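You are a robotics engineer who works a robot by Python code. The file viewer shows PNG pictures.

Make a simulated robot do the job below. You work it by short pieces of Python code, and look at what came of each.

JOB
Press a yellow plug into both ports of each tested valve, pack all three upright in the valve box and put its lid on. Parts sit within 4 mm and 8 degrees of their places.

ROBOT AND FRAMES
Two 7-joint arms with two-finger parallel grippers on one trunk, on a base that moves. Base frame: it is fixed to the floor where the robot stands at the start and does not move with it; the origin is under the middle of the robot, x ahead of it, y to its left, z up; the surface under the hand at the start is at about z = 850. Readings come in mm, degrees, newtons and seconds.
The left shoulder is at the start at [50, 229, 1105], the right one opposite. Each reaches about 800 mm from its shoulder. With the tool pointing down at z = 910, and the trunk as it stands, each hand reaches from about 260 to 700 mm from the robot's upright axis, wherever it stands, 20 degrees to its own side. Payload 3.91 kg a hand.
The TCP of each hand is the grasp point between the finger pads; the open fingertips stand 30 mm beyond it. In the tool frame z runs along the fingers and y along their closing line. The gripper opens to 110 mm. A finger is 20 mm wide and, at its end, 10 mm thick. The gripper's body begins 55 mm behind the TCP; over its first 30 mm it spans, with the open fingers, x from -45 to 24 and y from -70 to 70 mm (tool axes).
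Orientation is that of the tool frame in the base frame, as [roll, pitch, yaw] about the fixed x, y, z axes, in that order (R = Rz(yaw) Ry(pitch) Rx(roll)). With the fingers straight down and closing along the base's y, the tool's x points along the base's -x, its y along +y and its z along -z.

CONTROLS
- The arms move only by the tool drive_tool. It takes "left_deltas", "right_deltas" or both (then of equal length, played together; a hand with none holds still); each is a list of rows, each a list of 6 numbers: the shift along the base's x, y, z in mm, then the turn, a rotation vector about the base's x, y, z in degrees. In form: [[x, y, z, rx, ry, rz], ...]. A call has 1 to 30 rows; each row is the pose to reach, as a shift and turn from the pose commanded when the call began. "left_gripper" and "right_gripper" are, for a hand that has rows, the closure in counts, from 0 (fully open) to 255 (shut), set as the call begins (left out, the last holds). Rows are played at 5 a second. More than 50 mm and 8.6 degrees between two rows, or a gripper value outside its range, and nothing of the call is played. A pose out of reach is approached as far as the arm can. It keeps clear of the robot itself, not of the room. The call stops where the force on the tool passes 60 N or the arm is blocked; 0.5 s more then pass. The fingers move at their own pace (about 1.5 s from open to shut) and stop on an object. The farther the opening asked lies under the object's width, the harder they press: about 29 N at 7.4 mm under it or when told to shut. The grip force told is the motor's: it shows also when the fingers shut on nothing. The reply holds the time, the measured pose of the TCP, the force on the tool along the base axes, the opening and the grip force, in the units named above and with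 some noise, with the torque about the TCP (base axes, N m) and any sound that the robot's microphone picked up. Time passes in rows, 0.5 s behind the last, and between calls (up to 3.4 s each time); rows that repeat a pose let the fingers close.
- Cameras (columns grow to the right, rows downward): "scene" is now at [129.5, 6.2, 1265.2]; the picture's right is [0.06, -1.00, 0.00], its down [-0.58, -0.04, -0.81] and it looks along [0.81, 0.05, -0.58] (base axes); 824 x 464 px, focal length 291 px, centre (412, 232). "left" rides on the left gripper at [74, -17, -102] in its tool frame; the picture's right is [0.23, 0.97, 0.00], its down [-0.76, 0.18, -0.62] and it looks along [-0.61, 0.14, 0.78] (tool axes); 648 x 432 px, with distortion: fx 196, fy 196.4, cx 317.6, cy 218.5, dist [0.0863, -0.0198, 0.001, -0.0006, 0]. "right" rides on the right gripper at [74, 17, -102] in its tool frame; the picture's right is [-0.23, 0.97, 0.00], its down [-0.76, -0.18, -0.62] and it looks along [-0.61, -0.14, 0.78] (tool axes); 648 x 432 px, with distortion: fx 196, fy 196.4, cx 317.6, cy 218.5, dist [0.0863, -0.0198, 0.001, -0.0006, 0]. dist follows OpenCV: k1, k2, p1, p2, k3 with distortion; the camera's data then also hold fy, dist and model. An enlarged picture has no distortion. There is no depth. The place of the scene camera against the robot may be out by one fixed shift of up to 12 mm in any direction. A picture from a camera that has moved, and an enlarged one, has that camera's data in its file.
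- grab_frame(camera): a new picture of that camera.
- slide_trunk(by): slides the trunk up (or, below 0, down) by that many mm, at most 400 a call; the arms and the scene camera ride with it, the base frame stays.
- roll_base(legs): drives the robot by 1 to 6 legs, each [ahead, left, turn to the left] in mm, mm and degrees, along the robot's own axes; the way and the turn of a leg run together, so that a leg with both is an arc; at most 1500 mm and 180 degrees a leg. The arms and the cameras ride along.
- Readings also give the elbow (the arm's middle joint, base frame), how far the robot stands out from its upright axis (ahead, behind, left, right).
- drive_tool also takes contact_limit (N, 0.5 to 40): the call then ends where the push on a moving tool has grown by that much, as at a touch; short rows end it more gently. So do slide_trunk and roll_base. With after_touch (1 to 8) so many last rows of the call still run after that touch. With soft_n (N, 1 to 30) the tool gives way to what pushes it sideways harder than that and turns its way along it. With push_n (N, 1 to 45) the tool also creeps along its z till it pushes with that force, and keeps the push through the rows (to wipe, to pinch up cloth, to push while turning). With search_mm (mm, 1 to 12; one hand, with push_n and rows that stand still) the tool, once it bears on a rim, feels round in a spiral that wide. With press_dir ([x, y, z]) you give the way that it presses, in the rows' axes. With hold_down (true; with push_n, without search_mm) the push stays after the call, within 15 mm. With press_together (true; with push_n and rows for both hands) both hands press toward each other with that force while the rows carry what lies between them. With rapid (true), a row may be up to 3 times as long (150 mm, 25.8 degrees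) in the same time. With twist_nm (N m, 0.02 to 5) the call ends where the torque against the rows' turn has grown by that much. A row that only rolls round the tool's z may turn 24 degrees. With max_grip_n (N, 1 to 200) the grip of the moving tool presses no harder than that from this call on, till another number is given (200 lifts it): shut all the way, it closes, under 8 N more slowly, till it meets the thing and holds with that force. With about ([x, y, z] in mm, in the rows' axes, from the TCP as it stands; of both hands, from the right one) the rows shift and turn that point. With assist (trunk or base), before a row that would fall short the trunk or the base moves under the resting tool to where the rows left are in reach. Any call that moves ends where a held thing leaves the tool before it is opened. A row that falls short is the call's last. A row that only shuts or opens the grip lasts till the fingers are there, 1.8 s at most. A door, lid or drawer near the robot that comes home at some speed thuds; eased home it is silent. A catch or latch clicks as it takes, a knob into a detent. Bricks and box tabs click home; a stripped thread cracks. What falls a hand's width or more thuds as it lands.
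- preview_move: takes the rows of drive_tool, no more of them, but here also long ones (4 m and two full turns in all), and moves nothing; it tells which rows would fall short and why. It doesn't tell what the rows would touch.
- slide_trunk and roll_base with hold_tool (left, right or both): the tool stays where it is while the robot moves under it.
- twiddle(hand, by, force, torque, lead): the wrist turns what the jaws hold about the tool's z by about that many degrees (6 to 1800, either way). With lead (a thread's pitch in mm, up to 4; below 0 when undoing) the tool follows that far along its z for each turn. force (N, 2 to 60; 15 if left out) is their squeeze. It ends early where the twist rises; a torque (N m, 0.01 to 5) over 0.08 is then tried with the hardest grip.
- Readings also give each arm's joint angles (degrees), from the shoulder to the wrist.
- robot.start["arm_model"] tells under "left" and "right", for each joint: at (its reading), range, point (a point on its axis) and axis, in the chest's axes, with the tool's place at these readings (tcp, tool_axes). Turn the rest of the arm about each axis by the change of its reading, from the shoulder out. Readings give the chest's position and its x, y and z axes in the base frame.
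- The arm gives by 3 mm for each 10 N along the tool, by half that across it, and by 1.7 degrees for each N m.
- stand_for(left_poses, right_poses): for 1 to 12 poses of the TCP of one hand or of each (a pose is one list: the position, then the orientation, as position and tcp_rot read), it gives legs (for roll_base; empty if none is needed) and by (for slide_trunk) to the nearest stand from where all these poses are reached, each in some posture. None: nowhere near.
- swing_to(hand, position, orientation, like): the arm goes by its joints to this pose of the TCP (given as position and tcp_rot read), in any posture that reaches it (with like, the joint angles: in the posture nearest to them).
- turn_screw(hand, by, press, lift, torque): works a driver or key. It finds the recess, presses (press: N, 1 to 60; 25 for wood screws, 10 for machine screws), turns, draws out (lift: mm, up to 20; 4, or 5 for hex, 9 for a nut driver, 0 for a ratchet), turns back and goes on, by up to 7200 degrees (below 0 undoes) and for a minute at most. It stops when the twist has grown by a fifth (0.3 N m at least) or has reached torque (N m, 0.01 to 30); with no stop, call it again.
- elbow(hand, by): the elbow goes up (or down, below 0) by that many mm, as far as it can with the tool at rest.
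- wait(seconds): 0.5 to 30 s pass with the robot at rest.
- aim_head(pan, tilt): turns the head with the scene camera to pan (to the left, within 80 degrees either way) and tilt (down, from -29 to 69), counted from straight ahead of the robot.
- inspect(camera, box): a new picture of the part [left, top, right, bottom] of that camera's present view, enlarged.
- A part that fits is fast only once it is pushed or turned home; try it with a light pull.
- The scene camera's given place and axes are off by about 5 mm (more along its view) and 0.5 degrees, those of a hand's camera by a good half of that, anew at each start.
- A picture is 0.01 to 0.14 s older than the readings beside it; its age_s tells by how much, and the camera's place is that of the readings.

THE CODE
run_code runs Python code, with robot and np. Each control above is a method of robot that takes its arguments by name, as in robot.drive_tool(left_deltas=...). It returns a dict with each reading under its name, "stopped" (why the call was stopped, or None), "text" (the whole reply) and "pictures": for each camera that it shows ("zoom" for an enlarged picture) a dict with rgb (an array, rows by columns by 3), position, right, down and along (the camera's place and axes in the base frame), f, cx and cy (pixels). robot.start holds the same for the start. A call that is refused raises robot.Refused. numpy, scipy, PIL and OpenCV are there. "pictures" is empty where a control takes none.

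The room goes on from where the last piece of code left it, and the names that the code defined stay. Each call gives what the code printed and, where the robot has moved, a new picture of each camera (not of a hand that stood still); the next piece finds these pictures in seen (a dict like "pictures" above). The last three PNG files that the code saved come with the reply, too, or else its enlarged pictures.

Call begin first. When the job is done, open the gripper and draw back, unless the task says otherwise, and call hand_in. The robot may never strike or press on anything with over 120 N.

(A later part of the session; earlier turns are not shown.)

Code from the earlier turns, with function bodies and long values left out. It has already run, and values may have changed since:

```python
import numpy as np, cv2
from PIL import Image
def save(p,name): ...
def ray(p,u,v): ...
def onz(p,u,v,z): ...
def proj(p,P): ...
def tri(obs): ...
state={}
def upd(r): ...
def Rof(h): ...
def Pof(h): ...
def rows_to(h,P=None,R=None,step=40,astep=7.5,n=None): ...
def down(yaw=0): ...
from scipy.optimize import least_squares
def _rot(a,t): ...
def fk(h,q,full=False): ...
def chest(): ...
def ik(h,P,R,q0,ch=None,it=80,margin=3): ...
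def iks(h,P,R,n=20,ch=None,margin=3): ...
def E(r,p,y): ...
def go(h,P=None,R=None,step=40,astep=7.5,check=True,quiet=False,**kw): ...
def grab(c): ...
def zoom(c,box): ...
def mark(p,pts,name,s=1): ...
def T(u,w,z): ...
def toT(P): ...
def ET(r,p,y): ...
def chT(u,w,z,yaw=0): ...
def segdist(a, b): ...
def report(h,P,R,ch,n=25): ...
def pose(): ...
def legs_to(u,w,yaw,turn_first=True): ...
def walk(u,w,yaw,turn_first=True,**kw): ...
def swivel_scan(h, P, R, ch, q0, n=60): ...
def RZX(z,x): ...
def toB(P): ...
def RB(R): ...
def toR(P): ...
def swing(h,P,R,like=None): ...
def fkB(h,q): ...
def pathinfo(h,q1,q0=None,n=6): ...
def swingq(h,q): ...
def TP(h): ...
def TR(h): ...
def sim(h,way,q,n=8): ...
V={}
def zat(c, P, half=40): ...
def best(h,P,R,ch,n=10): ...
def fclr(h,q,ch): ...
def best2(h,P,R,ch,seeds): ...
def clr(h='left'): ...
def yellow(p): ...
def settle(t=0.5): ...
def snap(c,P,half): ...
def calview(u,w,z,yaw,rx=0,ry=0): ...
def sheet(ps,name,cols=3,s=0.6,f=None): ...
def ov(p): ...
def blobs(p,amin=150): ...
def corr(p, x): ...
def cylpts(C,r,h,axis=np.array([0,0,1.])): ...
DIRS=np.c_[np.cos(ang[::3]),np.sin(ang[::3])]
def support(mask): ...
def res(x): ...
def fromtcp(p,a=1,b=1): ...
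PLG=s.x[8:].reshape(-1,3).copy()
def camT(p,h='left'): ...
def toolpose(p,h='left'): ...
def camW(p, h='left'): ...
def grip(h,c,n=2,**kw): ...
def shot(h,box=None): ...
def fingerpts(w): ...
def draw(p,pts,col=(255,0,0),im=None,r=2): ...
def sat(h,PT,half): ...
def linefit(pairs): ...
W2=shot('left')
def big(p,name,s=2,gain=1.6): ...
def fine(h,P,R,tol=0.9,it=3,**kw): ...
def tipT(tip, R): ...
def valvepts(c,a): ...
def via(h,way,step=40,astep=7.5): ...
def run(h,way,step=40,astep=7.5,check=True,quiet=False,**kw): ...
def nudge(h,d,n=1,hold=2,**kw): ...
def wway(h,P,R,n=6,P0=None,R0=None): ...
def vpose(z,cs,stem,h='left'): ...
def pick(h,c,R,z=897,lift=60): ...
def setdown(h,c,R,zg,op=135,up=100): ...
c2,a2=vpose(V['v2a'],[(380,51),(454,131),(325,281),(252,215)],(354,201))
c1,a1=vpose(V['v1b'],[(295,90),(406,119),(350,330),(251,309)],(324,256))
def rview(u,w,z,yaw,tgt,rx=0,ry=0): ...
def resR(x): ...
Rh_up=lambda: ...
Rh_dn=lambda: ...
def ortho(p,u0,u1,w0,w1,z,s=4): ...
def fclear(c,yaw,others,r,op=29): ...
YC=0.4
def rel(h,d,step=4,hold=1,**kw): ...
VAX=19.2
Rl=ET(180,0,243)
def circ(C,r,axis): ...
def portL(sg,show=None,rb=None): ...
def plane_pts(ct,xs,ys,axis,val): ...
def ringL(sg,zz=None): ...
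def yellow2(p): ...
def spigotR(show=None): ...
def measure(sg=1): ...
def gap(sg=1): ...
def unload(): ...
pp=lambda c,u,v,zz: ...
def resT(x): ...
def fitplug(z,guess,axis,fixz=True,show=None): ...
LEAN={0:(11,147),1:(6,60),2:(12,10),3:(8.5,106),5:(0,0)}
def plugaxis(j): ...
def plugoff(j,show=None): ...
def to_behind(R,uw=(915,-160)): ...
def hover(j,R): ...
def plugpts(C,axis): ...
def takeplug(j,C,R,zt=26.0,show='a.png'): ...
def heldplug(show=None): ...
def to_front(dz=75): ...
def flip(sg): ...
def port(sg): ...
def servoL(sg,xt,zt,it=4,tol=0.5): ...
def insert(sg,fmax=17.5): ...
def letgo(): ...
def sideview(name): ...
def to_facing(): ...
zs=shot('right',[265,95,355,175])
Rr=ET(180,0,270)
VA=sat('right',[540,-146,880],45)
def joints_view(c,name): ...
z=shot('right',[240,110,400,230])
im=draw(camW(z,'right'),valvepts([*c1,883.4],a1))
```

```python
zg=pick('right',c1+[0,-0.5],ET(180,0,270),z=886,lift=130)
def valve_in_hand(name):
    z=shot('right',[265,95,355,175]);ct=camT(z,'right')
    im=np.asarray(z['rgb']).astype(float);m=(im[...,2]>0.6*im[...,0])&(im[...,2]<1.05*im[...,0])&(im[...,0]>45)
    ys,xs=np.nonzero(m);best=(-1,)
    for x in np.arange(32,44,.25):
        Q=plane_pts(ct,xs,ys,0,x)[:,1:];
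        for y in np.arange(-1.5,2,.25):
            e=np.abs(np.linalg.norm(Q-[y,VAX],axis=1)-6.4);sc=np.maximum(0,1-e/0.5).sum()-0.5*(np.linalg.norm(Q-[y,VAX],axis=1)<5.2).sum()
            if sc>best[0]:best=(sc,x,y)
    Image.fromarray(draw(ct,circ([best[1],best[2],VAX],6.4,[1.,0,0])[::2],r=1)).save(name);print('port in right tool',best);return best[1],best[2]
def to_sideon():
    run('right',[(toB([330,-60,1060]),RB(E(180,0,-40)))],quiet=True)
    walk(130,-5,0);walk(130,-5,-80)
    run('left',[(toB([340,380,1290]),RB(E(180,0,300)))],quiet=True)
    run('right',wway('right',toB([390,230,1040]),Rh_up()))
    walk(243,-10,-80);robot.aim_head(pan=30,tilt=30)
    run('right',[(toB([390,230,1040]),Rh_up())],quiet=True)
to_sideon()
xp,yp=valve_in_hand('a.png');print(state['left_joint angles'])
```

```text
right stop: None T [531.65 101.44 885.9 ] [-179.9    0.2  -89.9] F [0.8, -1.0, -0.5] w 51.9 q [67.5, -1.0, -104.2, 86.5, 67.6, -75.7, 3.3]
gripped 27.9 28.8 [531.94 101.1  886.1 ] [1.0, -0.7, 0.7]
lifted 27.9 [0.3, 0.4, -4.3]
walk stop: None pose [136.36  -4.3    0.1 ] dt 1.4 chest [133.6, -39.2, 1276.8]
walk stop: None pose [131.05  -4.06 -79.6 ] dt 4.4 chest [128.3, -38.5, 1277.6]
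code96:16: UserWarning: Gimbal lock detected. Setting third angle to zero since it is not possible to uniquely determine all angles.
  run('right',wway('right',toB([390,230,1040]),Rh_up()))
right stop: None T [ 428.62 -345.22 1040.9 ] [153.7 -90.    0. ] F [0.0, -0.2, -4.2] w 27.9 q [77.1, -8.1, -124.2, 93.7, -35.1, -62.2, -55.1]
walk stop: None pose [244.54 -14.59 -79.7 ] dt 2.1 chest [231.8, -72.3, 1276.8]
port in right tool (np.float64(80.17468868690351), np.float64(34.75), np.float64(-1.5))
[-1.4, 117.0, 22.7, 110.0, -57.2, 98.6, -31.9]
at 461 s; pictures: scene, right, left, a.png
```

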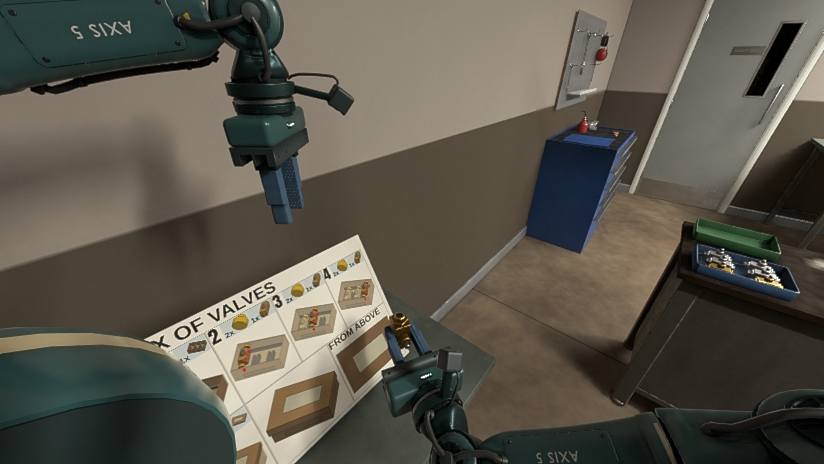

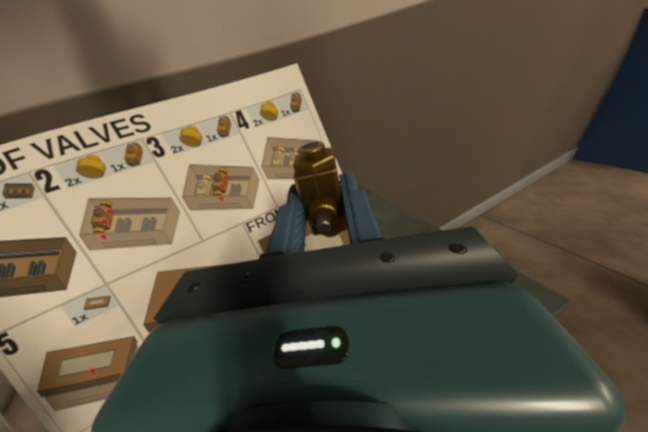

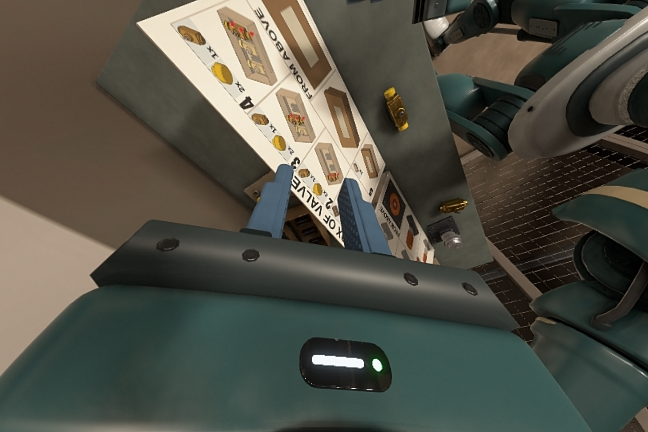

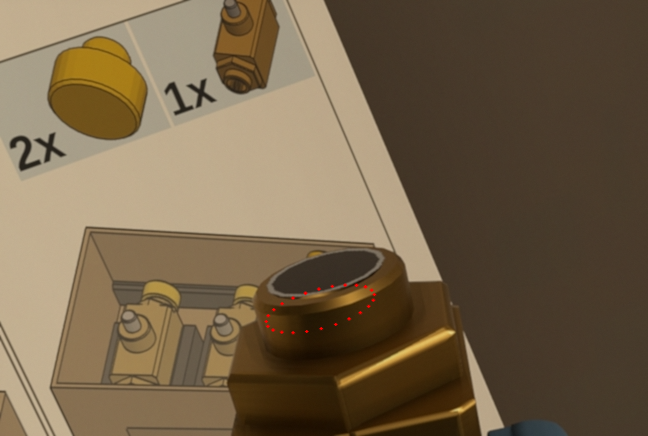

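```python
import warnings;warnings.filterwarnings('ignore')
z=shot('right',[265,95,355,175]);ct=camT(z,'right');pc=pp(ct,326,274,18.7);print(pc)
VAX=18.7;VOFF=pc[0]-37.7;PY=pc[1]
Rj=ET(180,-6,240)
to_behind(Rj);hover(1,Rj)
C,R=plugoff(1,'a.png')
```

```text
[38.46  0.22 18.7 ]
(155, array([ 772.68,   65.63, 1326.53])) [37.9, 104.1, -72.4, 83.8, -66.4, 56.2, -67.4]
(105, array([ 778.65,   52.03, 1310.8 ])) [ 1.78 -1.01 -0.23]
expected [-0.36  1.33 51.48] seen [-1.27  1.34 51.48] 0.6 free [-1.26  1.34 51.45] 0.6
at 469 s; pictures: scene, left, a.png
```

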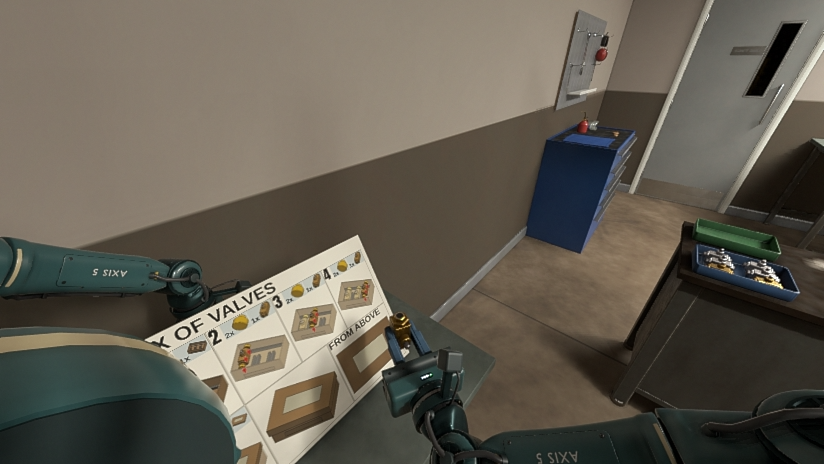

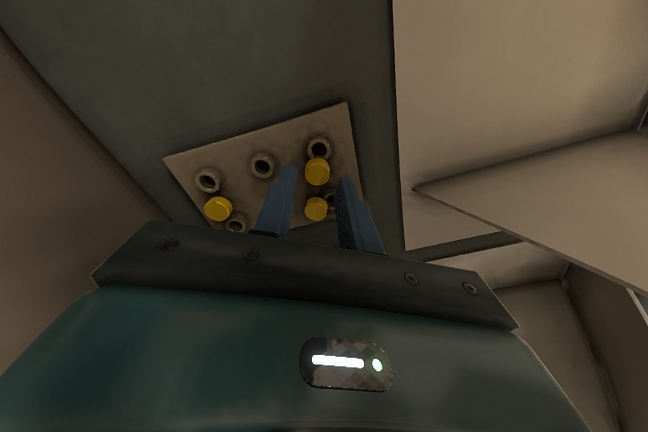

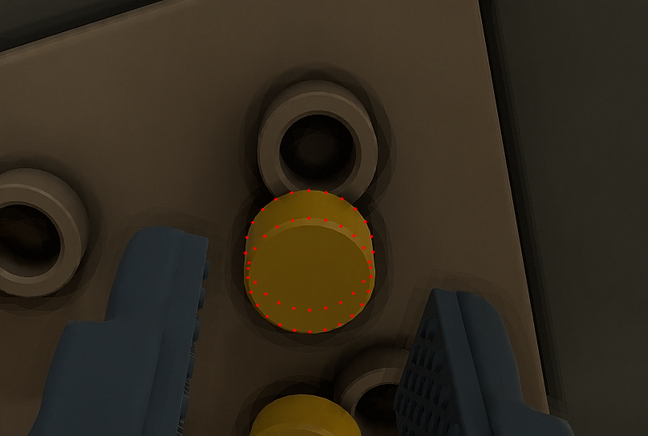

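```python
LEAN[1]=(14,60);Rj=ET(180,-14,240)
P=T(*PLG[1])-52*Rj.as_matrix()[:,2];run('left',[(P,Rj)],step=10,astep=3,quiet=True);fine('left',P,Rj,it=1);print(clr())
C,R=plugoff(1,'a.png')
takeplug(1,C,R,show='c.png')
```

```text
(115, array([ 776.55,   58.85, 1314.07]))
expected [-0.55  0.59 51.32] seen [-1.82  1.02 51.32] 0.9 free [-2.29  1.13 52.32] 0.9
expected [ 2.36  0.06 40.82] seen [ 0.86  0.34 40.82] 1.0 free [ 0.78  0.36 40.99] 1.0
None [ 883.35 -163.72  900.5 ] (106, array([ 780.92,   47.66, 1297.79]))
expected [ 0.11  0.96 25.41] seen [-0.42  1.55 25.41] 1.2 free [-0.54  1.58 25.65] 1.2
expected [ 1.6  -0.88 25.22] seen [ 0.47 -0.56 25.22] 1.2 free [-0.28 -0.39 26.6 ] 1.2
20.2 5.9
19.3 26.8 [-0.5, 1.0, 0.2]
at 481 s; pictures: scene, left, a.png, c.png
```

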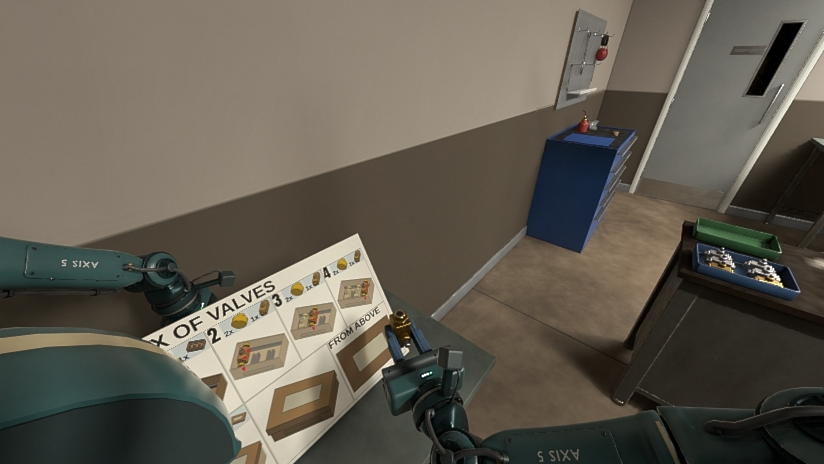

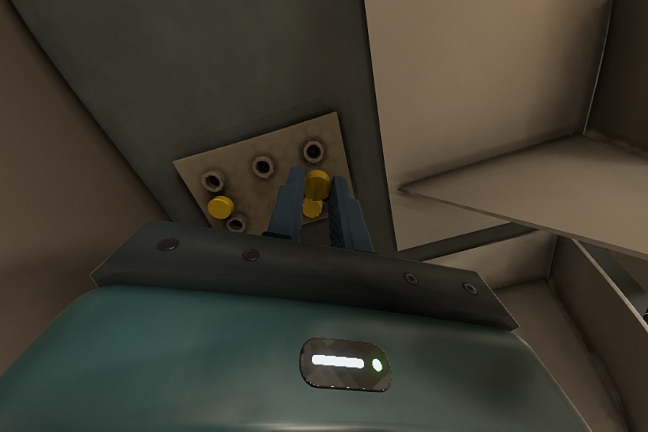

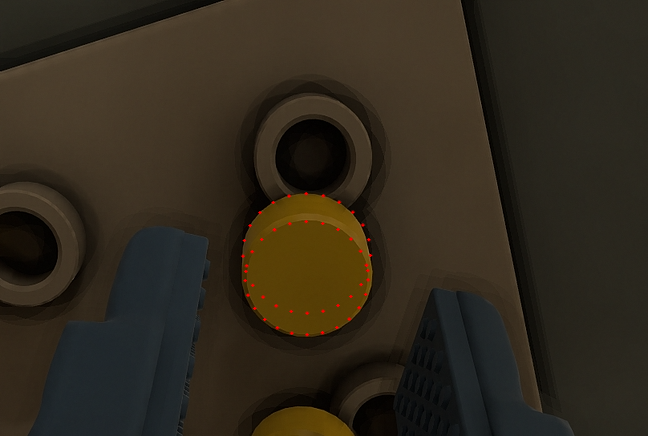

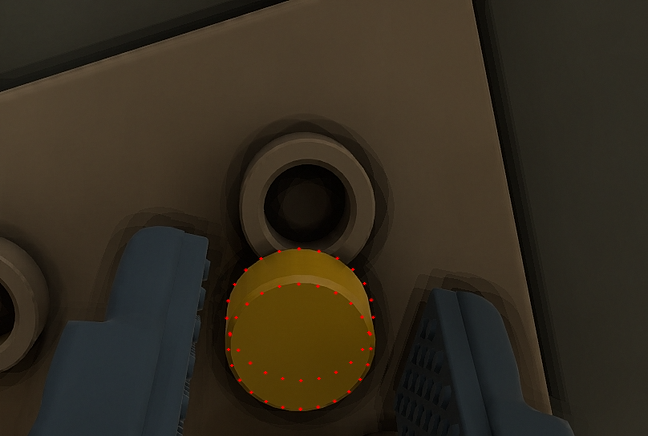

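```python
def heldplug(show=None):
    z=shot('left',[280,150,350,210]);ct=camT(z);g=np.array([0,YC,26.]);uv=proj(ct,g);bs=blobs(z,300)
    b=min(bs,key=lambda b:np.hypot(b[0]-uv[0],b[1]-uv[1]));S=support(b[3])
    ey=proj(ct,g+[0,1,0])-uv;ey/=np.linalg.norm(ey);use=np.abs(DIRS@ey)<0.8
    def f(x): return ((proj(ct,plugpts([x[0],YC,26],[0,0,-1]))@DIRS.T).max(0)-S)[use]
    s_=least_squares(f,[0.],loss='soft_l1',f_scale=1.5);C=np.array([s_.x[0],YC,26]);pts=plugpts(C,[0,0,-1])
    if show: Image.fromarray(draw(ct,np.vstack([pts[:48:2],pts[96::2]]),r=1)).save(show)
    print('held plug',C,'res %.1f'%f(s_.x).std(),'w',z['w']);return C
Cp=to_front(65)
C,zl=servoL(1,Cp[0],50)
x0,ym,C,R=measure()
```

```text
held plug [-0.35  0.4  26.  ] res 1.2 w 19.3
left stop: None T [ 554.21 -367.3  1138.3 ] [ 179.8    0.  -116.9] F [0.5, 0.6, -0.5] w 19.3 q [-40.1, 134.9, 37.5, 115.5, -63.4, 66.7, 11.4]
port [-2.9  -1.34 62.07] score 516 exp [-2.3  -0.94 62.07]
port [ 0.86  0.12 50.12] score 485 exp [ 1.66  0.52 50.12]
port [-0.64  0.92 49.82] score 405 exp [-0.84  1.92 49.82]
port [-0.74  1.12 49.8 ] score 416 exp [-0.74  1.92 49.8 ]
right: tip 47.7 y -0.30 width 10.6 | left: port [-0.69  1.12 49.77] score 416 exp [-0.89  1.92 49.77]
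at 494 s; pictures: scene, left, b.png, a.png
```

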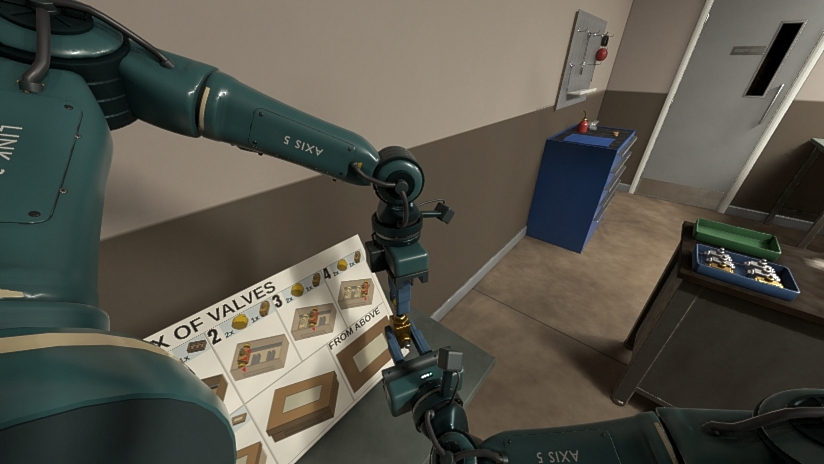

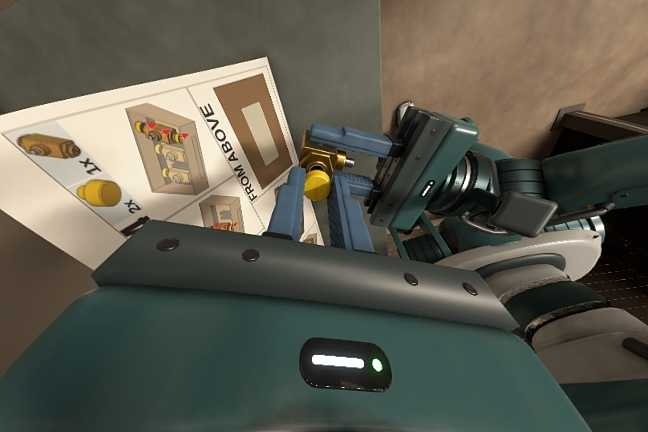

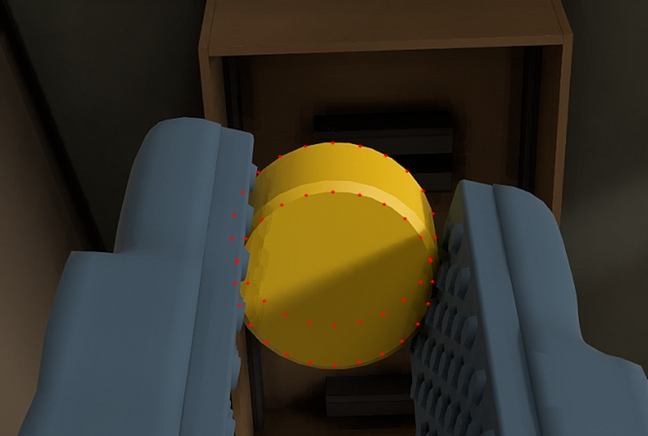

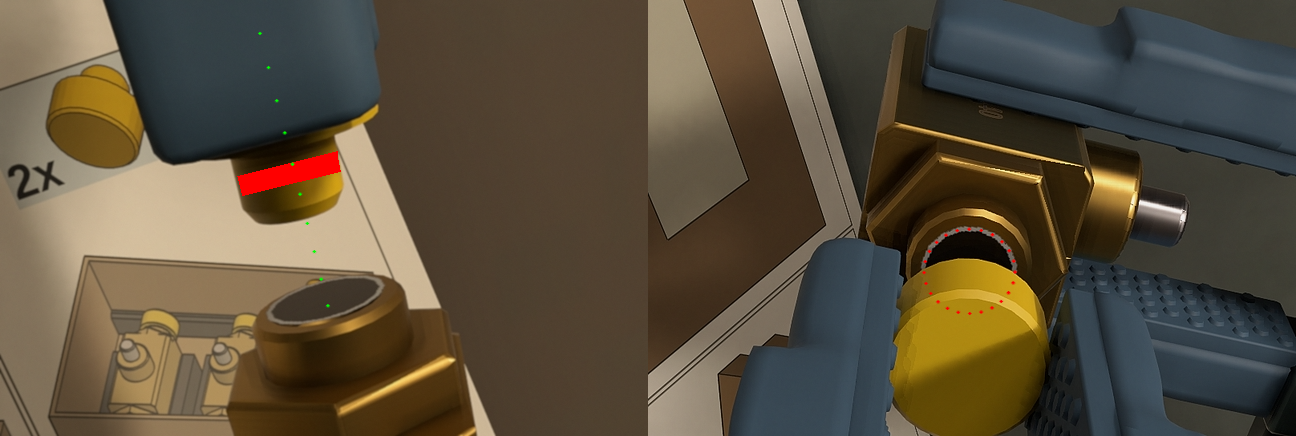

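```python
C,zl=servoL(1,-0.2,45,it=3,tol=0.7)
ok=insert(1)
if ok:
    unload();grip('left',170,n=4);rel('left',[0,0,50],step=8)
    zs=shot('right',[265,95,355,175]);save(zs,'a.png')
```

```text
port [-0.64  1.05 49.8 ] score 418 exp [-0.84  1.85 49.8 ]
port [-0.75  0.01 46.67] score 373 exp [ 0.45  0.41 46.67]
44.0:-0 42.0:-0 41.7:1 41.3:1 39.5:2 37.9:3 38.1:4 37.8:5 37.8:6 36.2:8 34.1:6 32.3:7 32.0:9 32.2:12 31.5:14 31.4:16 31.4:17 31.3:19 [-0.75  0.53 31.3 ] [2.1, 0.1, 18.2]
unloaded [ 0.78  0.71 30.67] [-0.7, -1.7, 0.6]
at 515 s; pictures: scene, left, a.png
```

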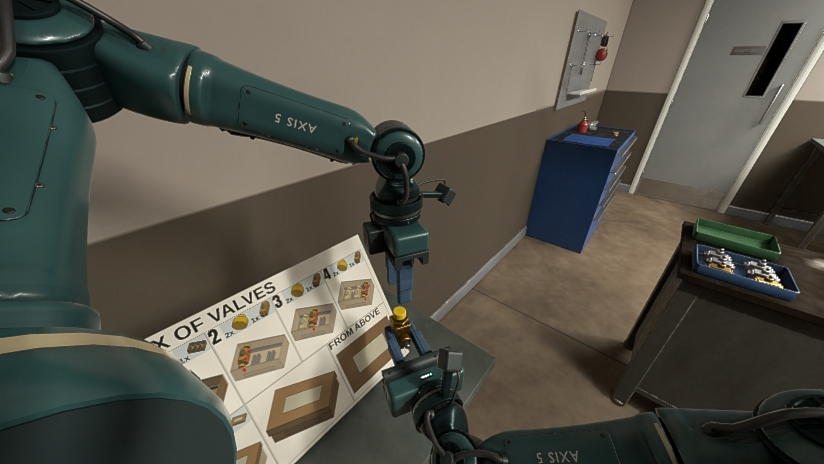

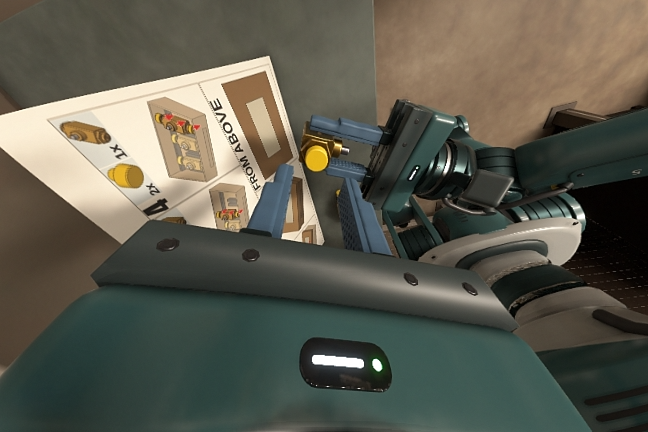

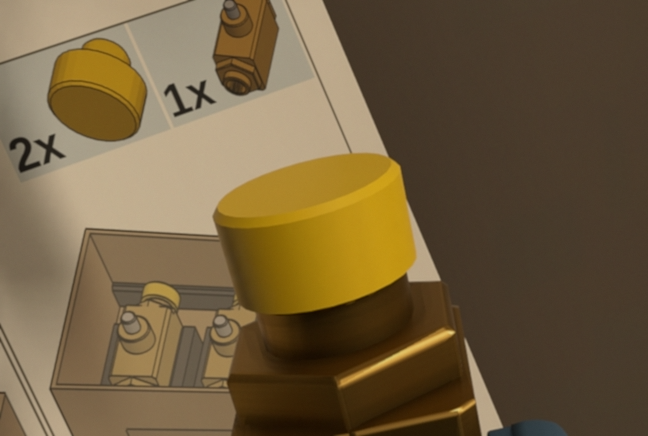

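```python
LEAN[2]=(13,10);Rj=ET(180,-13,190)
to_behind(Rj);flip(-1);hover(2,Rj)
C,R=plugoff(2,'a.png')
```

```text
(154, array([ 778.89,   49.19, 1299.74])) [42.5, 98.5, -73.8, 74.1, -61.5, 68.9, -123.3]
right stop: None T [ 540.5  -358.42 1041.7 ] [120.7  89.8  93.9] F [0.9, -0.3, -4.3] w 27.9 q [26.6, -0.3, -72.2, 92.9, -40.1, -25.1, 63.7]
(130, array([ 780.1 ,   46.04, 1294.18])) [-0.08 -0.21  0.95]
expected [-0.17  0.77 52.34] seen [-0.71  1.5  52.34] 0.7 free [-0.43  1.43 51.71] 0.7
at 529 s; pictures: scene, right, left, a.png
```

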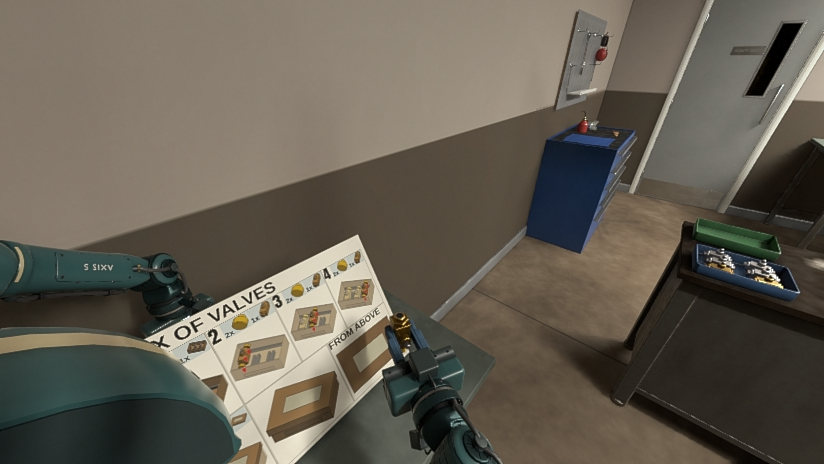

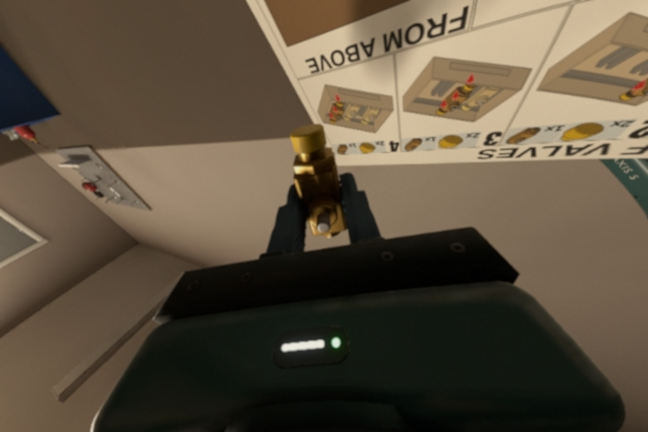

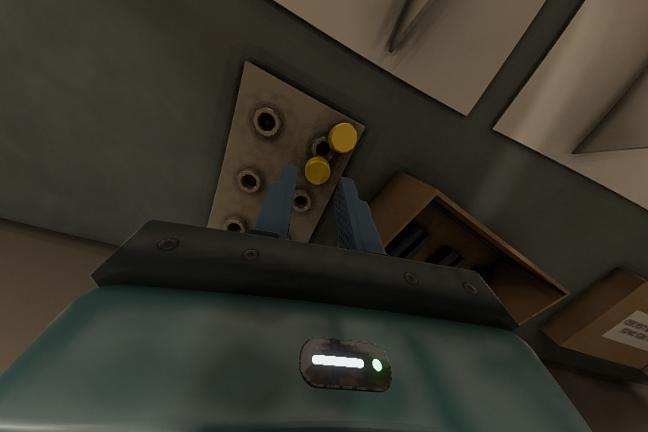

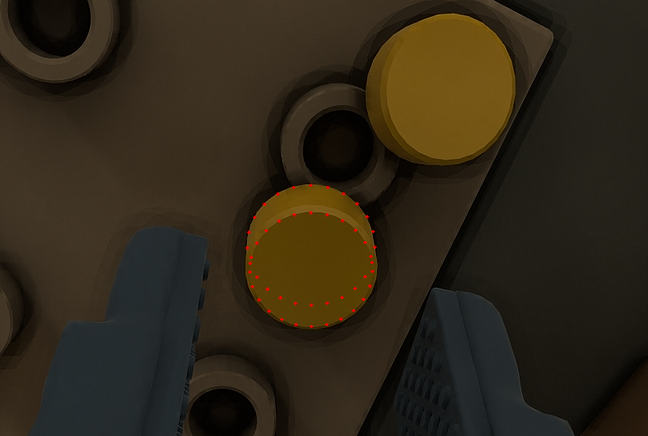

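```python
takeplug(2,C,R,show='c.png')
Cp=to_front(62)
C,zl=servoL(-1,Cp[0],50,it=3,tol=0.6)
C,zl=servoL(-1,Cp[0],45,it=3,tol=0.7)
Image.fromarray(zl['ov']).save('a.png')
```

```text
expected [-1.68  0.79 37.17] seen [-1.06  1.18 37.17] 0.8 free [-0.82  1.12 36.7 ] 0.8
None [ 897.28 -133.63  898.5 ] (117, array([ 782.37,   36.9 , 1281.54]))
expected [-0.05  0.85 24.98] seen [-0.14  1.21 24.98] 1.1 free [ 0.02  1.17 24.69] 1.1
19.8 7.9
19.5 27.2 [-0.7, 0.3, 0.0]
held plug [-0.55  0.4  26.  ] res 2.0 w 19.5
left stop: None T [ 557.99 -362.15 1138.8 ] [ 179.8   -0.1 -116.9] F [0.0, 0.3, 0.7] w 19.5 q [-37.1, 136.5, 33.1, 116.4, -61.4, 63.6, 9.9]
port [ 2.24 -2.43 60.56] score 804 exp [ 2.24 -4.43 60.56]
port [-0.38  2.29 53.21] score 475 exp [ 0.42 -0.31 53.21]
port [-1.31 -0.34 49.97] score 420 exp [-1.11 -2.54 49.97]
port [-1.44 -0.29 50.05] score 411 exp [-1.04 -2.49 50.05]
port [-0.4   0.68 43.6 ] score 311 exp [-1.   -0.52 43.6 ]
at 551 s; pictures: scene, left, c.png, b.png, a.png
```

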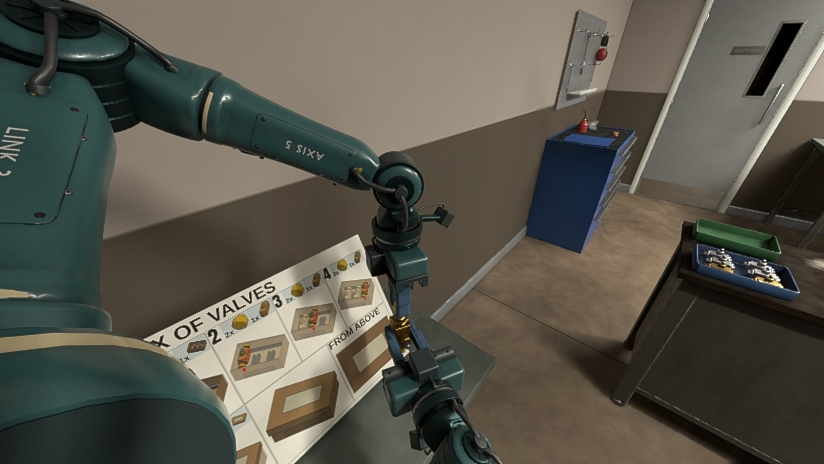

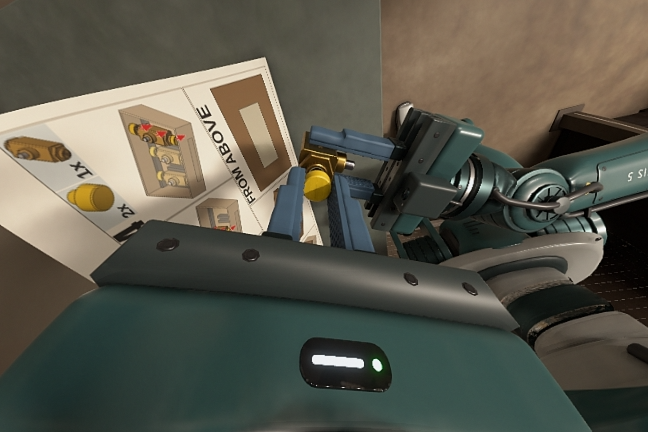

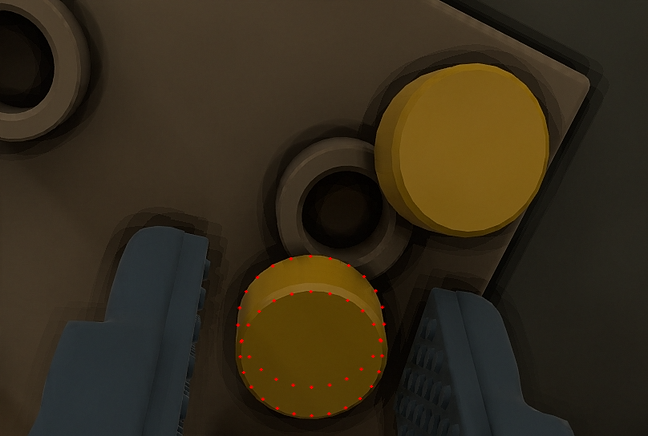

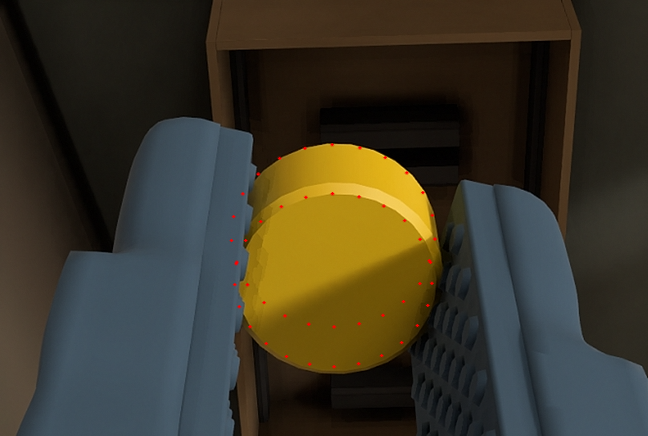

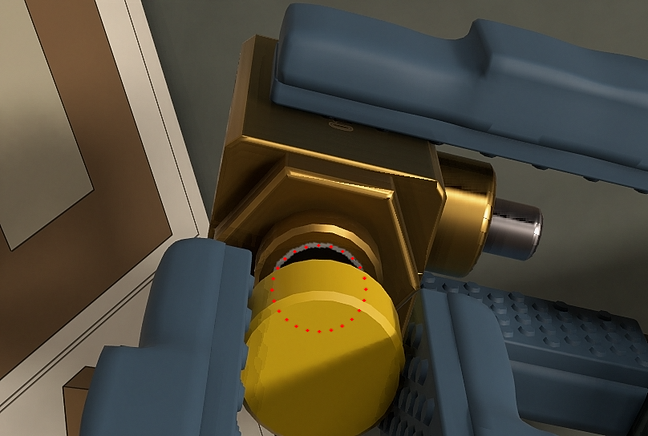

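```python
ok=insert(-1)
if ok:
    unload();grip('left',170,n=4);rel('left',[0,0,50],step=8)
    save(zat('scene',port(-1),25),'a.png')
```

```text
42.3:0 41.5:0 40.3:-0 36.6:1 36.5:1 35.6:2 35.2:3 35.1:4 35.5:5 33.3:6 32.3:9 26.9:7 28.6:7 28.9:9 28.9:11 29.5:13 30.5:13 29.5:16 29.5:17 28.1:19 [-0.9   2.79 28.15] [2.9, 1.8, 18.5]
unloaded [  0.41  -0.36 105.2 ] [1.7, 2.5, 2.0]
at 572 s; pictures: scene, left, a.png
```

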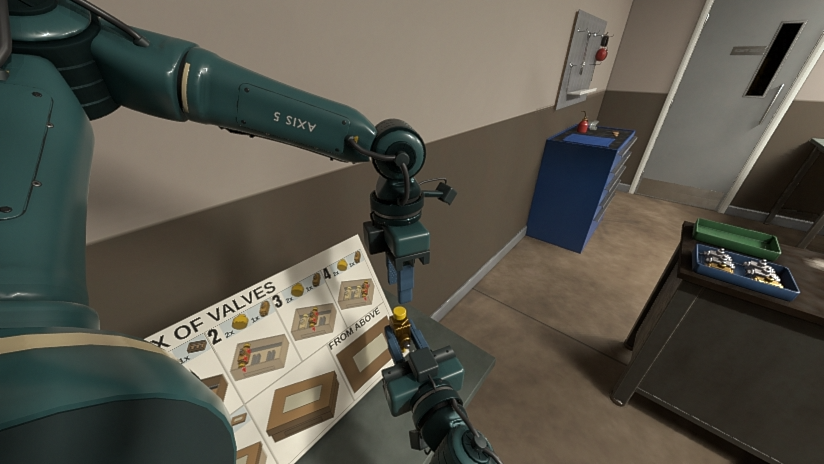

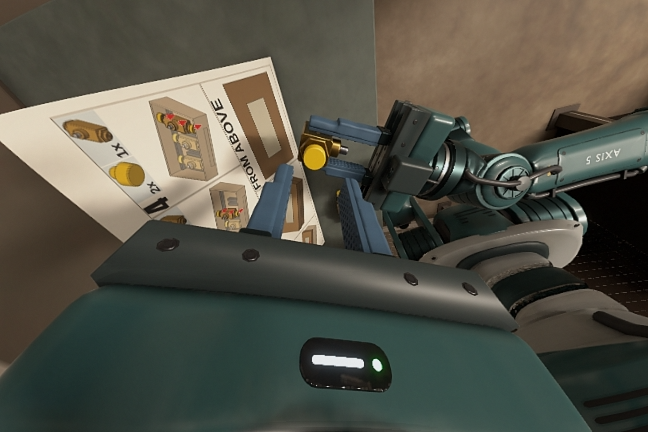

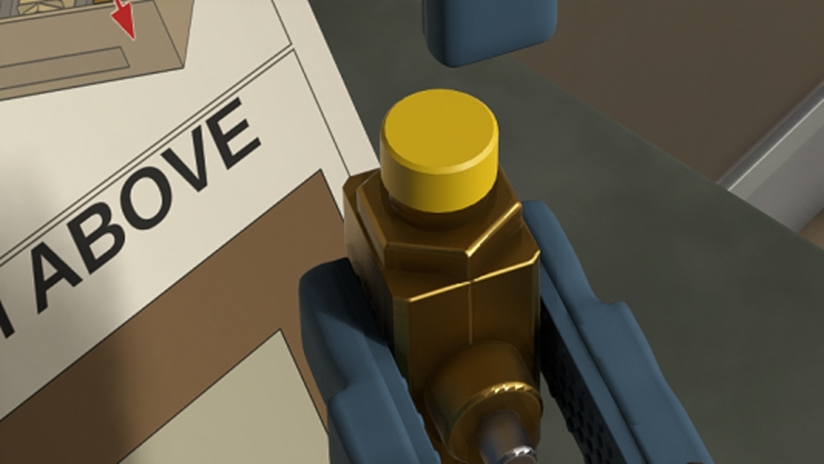

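```python
p=TP('left');run('left',[(T(p[0]+30,p[1]+20,1280),Rl)],quiet=True)
to_facing()
run('right',[(T(540,-10,1000),Rr)])
pB=setdown('right',[540,-10],Rr,886.1,op=130,up=110)
joints_view([540,-11],'a.png')
R2=ET(180,0,a2)
run('right',[(T(c2[0],c2[1]-10,1010),R2)],right_gripper=140)
run('right',[(T(*c2,955),R2)]);print(fine('right',T(*c2,955),R2))
z=shot('right',[240,110,400,230])
im=draw(camW(z,'right'),valvepts([*c2,883.4],a2));Image.fromarray(im).save('b.png')
```

```text
right stop: None T [ 224.04 -362.11 1041.2 ] [ 179.9    0.1 -169.6] F [0.8, 0.5, -4.1] w 27.9 q [94.7, 31.6, -105.5, 122.4, 86.5, -76.8, 0.8]
walk stop: None pose [147.6    9.48  -0.1 ] dt 4.7 chest [146.0, -24.6, 1282.4]
walk stop: None pose [189.28  13.75  -0.2 ] dt 1.5 chest [190.3, -34.7, 1283.1]
[ 298.26  525.51 1394.7 ] [395.0, 295.0, 584.0, 439.0]
right stop: None T [543.68 -10.   997.8 ] [180.    0.1 -90.2] F [0.2, 0.1, -3.7] w 27.9 q [88.6, 18.9, -106.5, 111.7, 82.4, -74.7, 4.2]
down [537.35 -10.22 886.1 ] [179.9   0.1 -90.2] [1.0, -1.1, -0.5]
right stop: None T [ 508.18  209.57 1009.9 ] [-179.9   -0.3  -17. ] F [-0.5, 1.7, 0.1] w 49.8 q [86.2, -22.0, -103.0, 74.7, 89.2, -77.9, -65.9]
right stop: None T [500.94 219.32 951.8 ] [179.8   0.2 -16.9] F [-0.4, 0.0, -0.8] w 49.8 q [71.2, -23.6, -100.5, 67.8, 75.2, -81.3, -69.0]
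[ 0.81 -0.33  0.1 ]
at 606 s; pictures: scene, right, left, a.png, b.png
```

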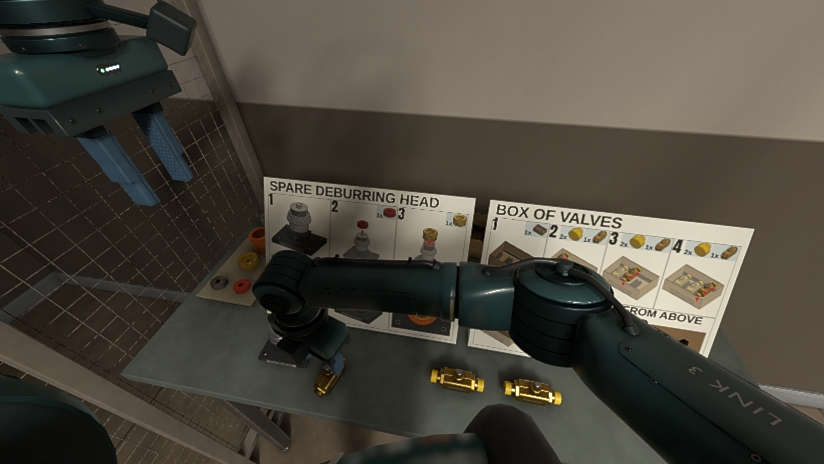

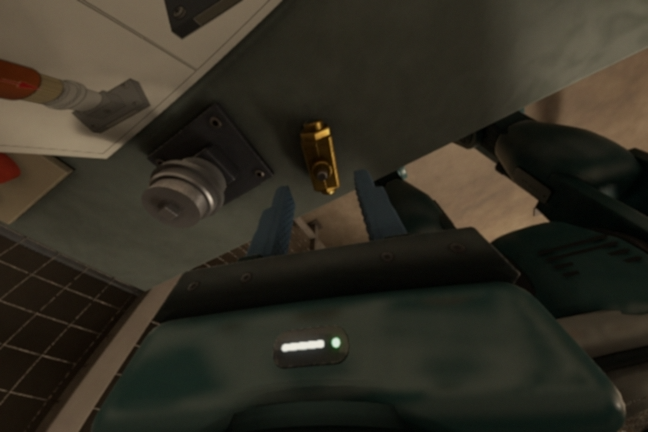

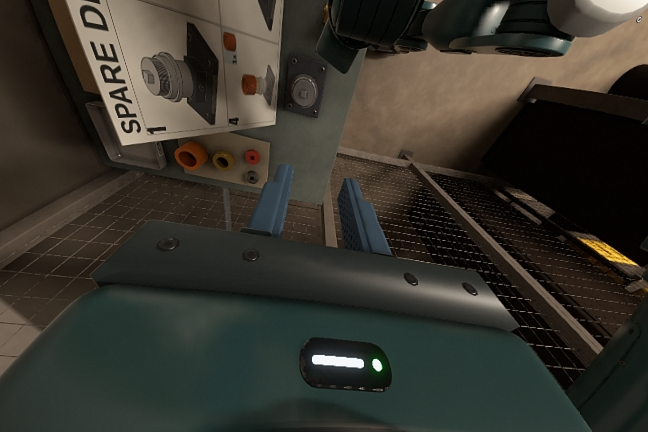

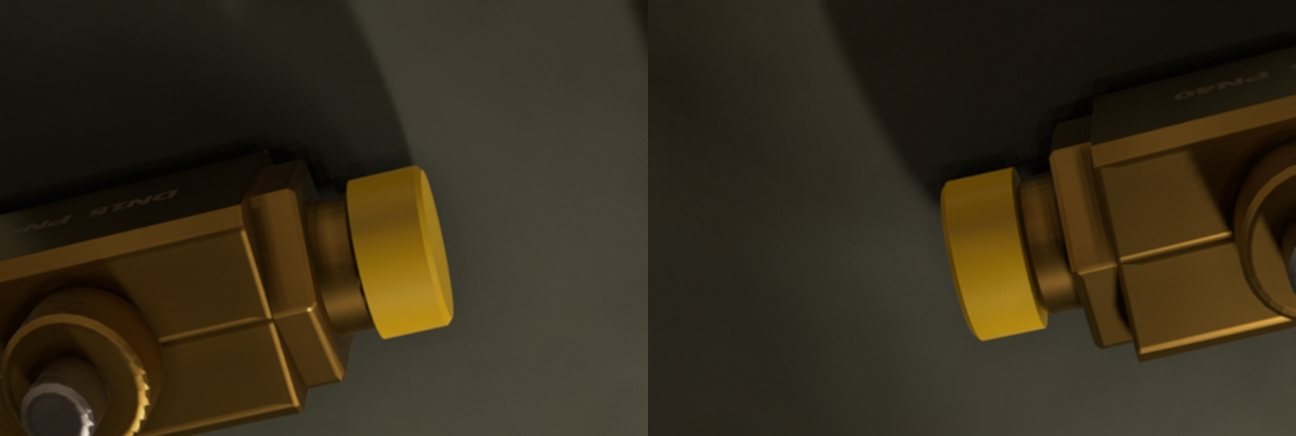

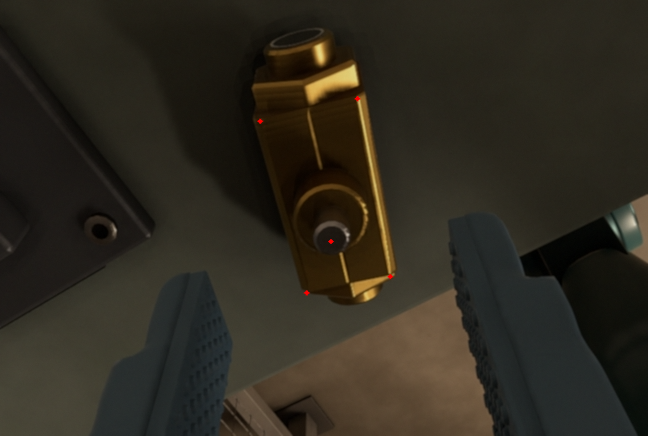

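```python
gr=shot('right');gl=shot('left')
print('head top',tri([(camW(gr,'right'),167,210),(camW(gl),307,94)]))
run('right',[(T(c2[0],c2[1]-45,1000),R2)],quiet=True)
walk(195,50,0);print(toT(state['left_elbow']),state['stands out'])
run('right',[(T(*c2,1000),R2),(T(*c2,950),R2)]);print(fine('right',T(*c2,950),R2))
zg=pick('right',c2,R2,z=886,lift=130)
```

```text
head top (array([549.12, 325.86, 939.47]), [4.2, 4.2])
walk stop: None pose [199.05  45.7   -0.2 ] dt 1.5 chest [203.9, -2.1, 1286.1]
[ 301.77  559.02 1401.5 ] [402.0, 295.0, 583.0, 295.0]
right stop: None T [503.9  219.02 949.1 ] [179.9   0.  -17.1] F [0.7, 0.1, 0.0] w 49.8 q [67.1, -15.7, -96.5, 78.4, 68.6, -85.7, -66.8]
[-0.7 -0.5 -0.1]
right stop: None T [505.07 220.54 886.9 ] [-179.8    0.1  -17.2] F [0.3, 0.3, 0.4] w 49.8 q [60.9, -16.7, -101.5, 71.0, 64.0, -79.0, -69.7]
gripped 27.9 29.1 [505.05 220.64 886.8 ] [0.3, -0.9, 0.7]
lifted 27.9 [-0.3, -0.2, -4.2]
at 619 s; pictures: scene, right, left
```

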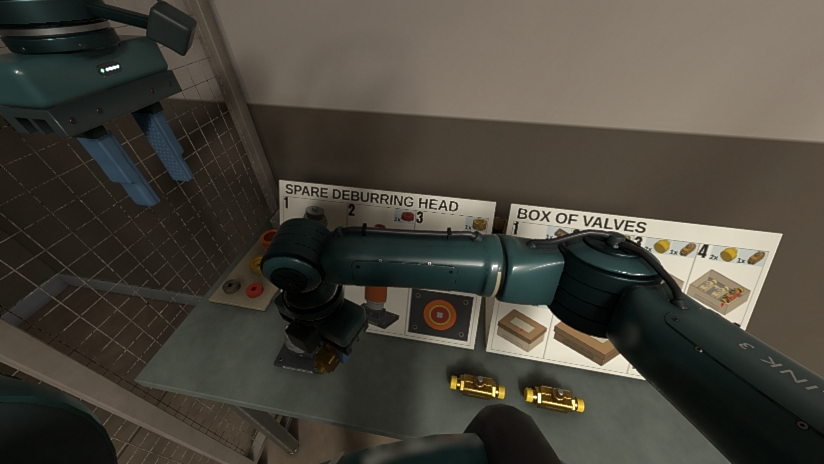

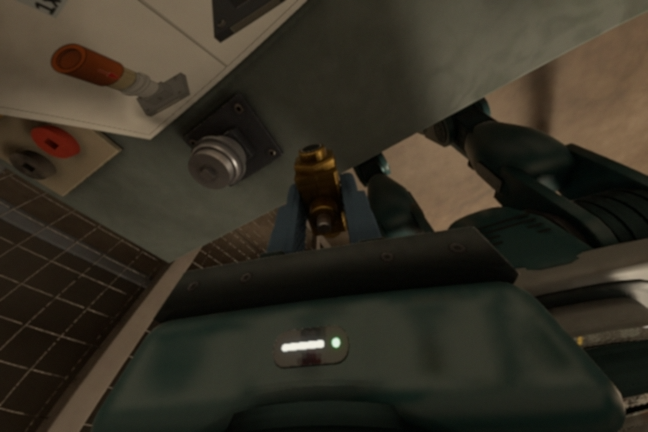

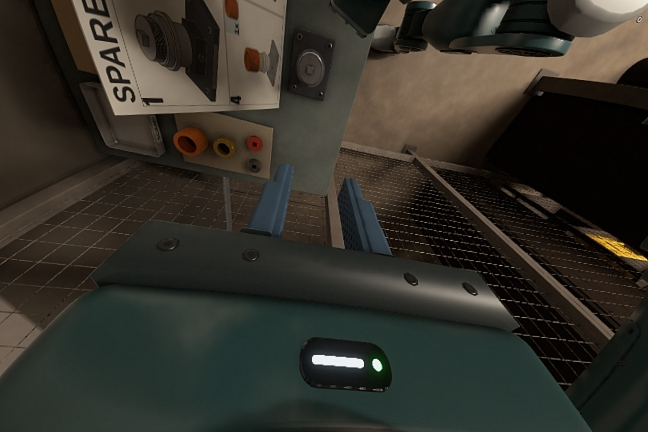

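```python
to_sideon()
z=shot('right',[265,95,355,175]);save(z,'a.png');zh=z
tipr,e=tri([(V['o1'],352,38),(V['o2'],260,24)]);tipr=toT(tipr);print('rib foot',tipr,e)
def onw(p,u,v,w,isT=False):
    o,d=ray(p,u,v)
    if not isT:o=toT(o);d=toT(d)
    return o+d*(w-o[1])/d[1]
print(onw(V['o2'],250,0,tipr[1]),onw(V['o1'],364,0,tipr[1]))
w2=camW(W2);print(onz(w2,455,120,853));wr=onz(w2,455,120,853)[1];print([onw(w2,*uv,wr,True) for uv in[(540,165),(647,232)]])
```

```text
walk stop: None pose [128.13  -6.42   0.  ] dt 1.4 chest [124.2, -35.3, 1286.6]
walk stop: None pose [130.95  -4.08 -82.8 ] dt 4.4 chest [126.9, -33.7, 1284.8]
right stop: None T [ 408.65 -365.37 1044.4 ] [174.2 -89.8 -23.9] F [-0.3, 0.2, -3.9] w 27.9 q [69.4, -3.7, -116.8, 92.2, -39.8, -55.9, -62.2]
walk stop: None pose [245.86 -11.18 -79.9 ] dt 2.4 chest [235.8, -66.4, 1284.4]
rib foot [ 789.21 -116.46  861.19] [0.4, 0.4]
[ 770.41 -116.46  910.63] [ 758.7  -116.46  936.37]
[791.02  80.88 853.  ]
[array([767.01,  80.88, 956.09]), array([ 729.71,   80.88, 1017.58])]
at 638 s; pictures: scene, right, left, a.png
```

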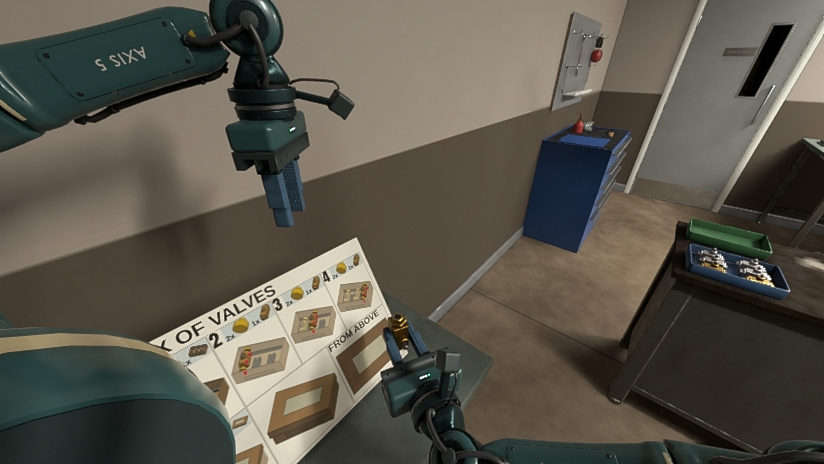

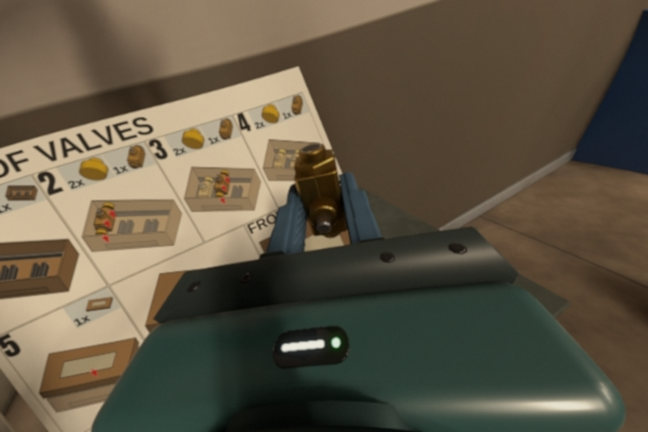

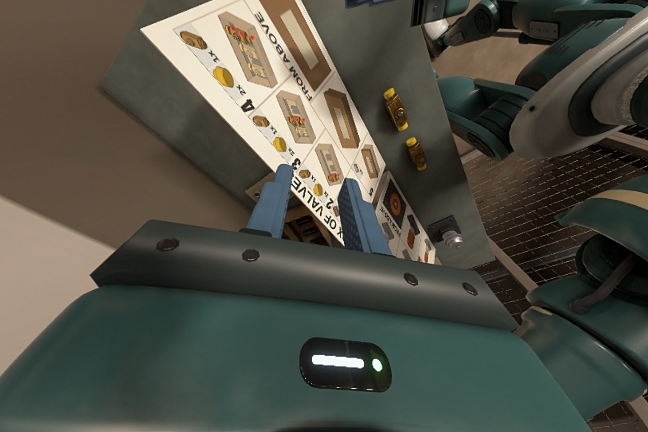

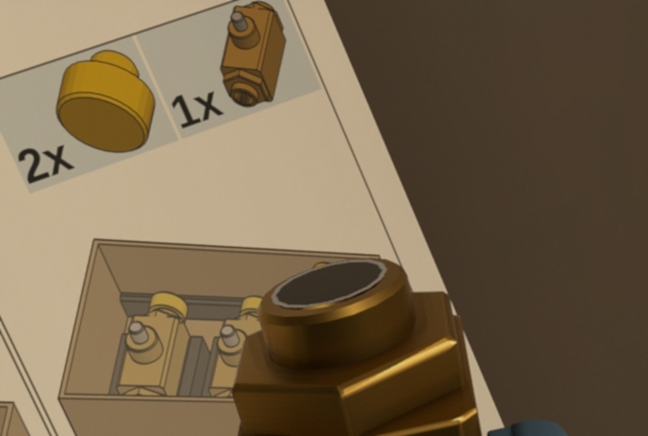

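```python
pc=pp(camT(zh,'right'),329,285,19.4);print(pc);VAX=19.4;VOFF=pc[0]-37.7;PY=pc[1]
LEAN[0]=(13,147);Rj=ET(180,0,327)
to_behind(Rj);hover(0,Rj);print(state['left_joint angles'])
C,R=plugoff(0,'a.png')
```

```text
[36.95  0.17 19.4 ]
(150, array([ 777.08,   47.4 , 1334.51])) [25.8, 102.7, -62.4, 84.6, -72.4, 56.6, 27.0]
(85, array([ 775.02,   48.97, 1344.32])) [ 0.38 -0.62 -0.15]
[20.6, 104.9, -71.5, 97.8, -77.8, 39.4, 37.1]
expected [-0.28 -0.09 52.43] seen [-0.53  0.9  52.43] 1.0 free [ 0.1   0.75 51.  ] 1.0
at 648 s; pictures: scene, left, a.png
```

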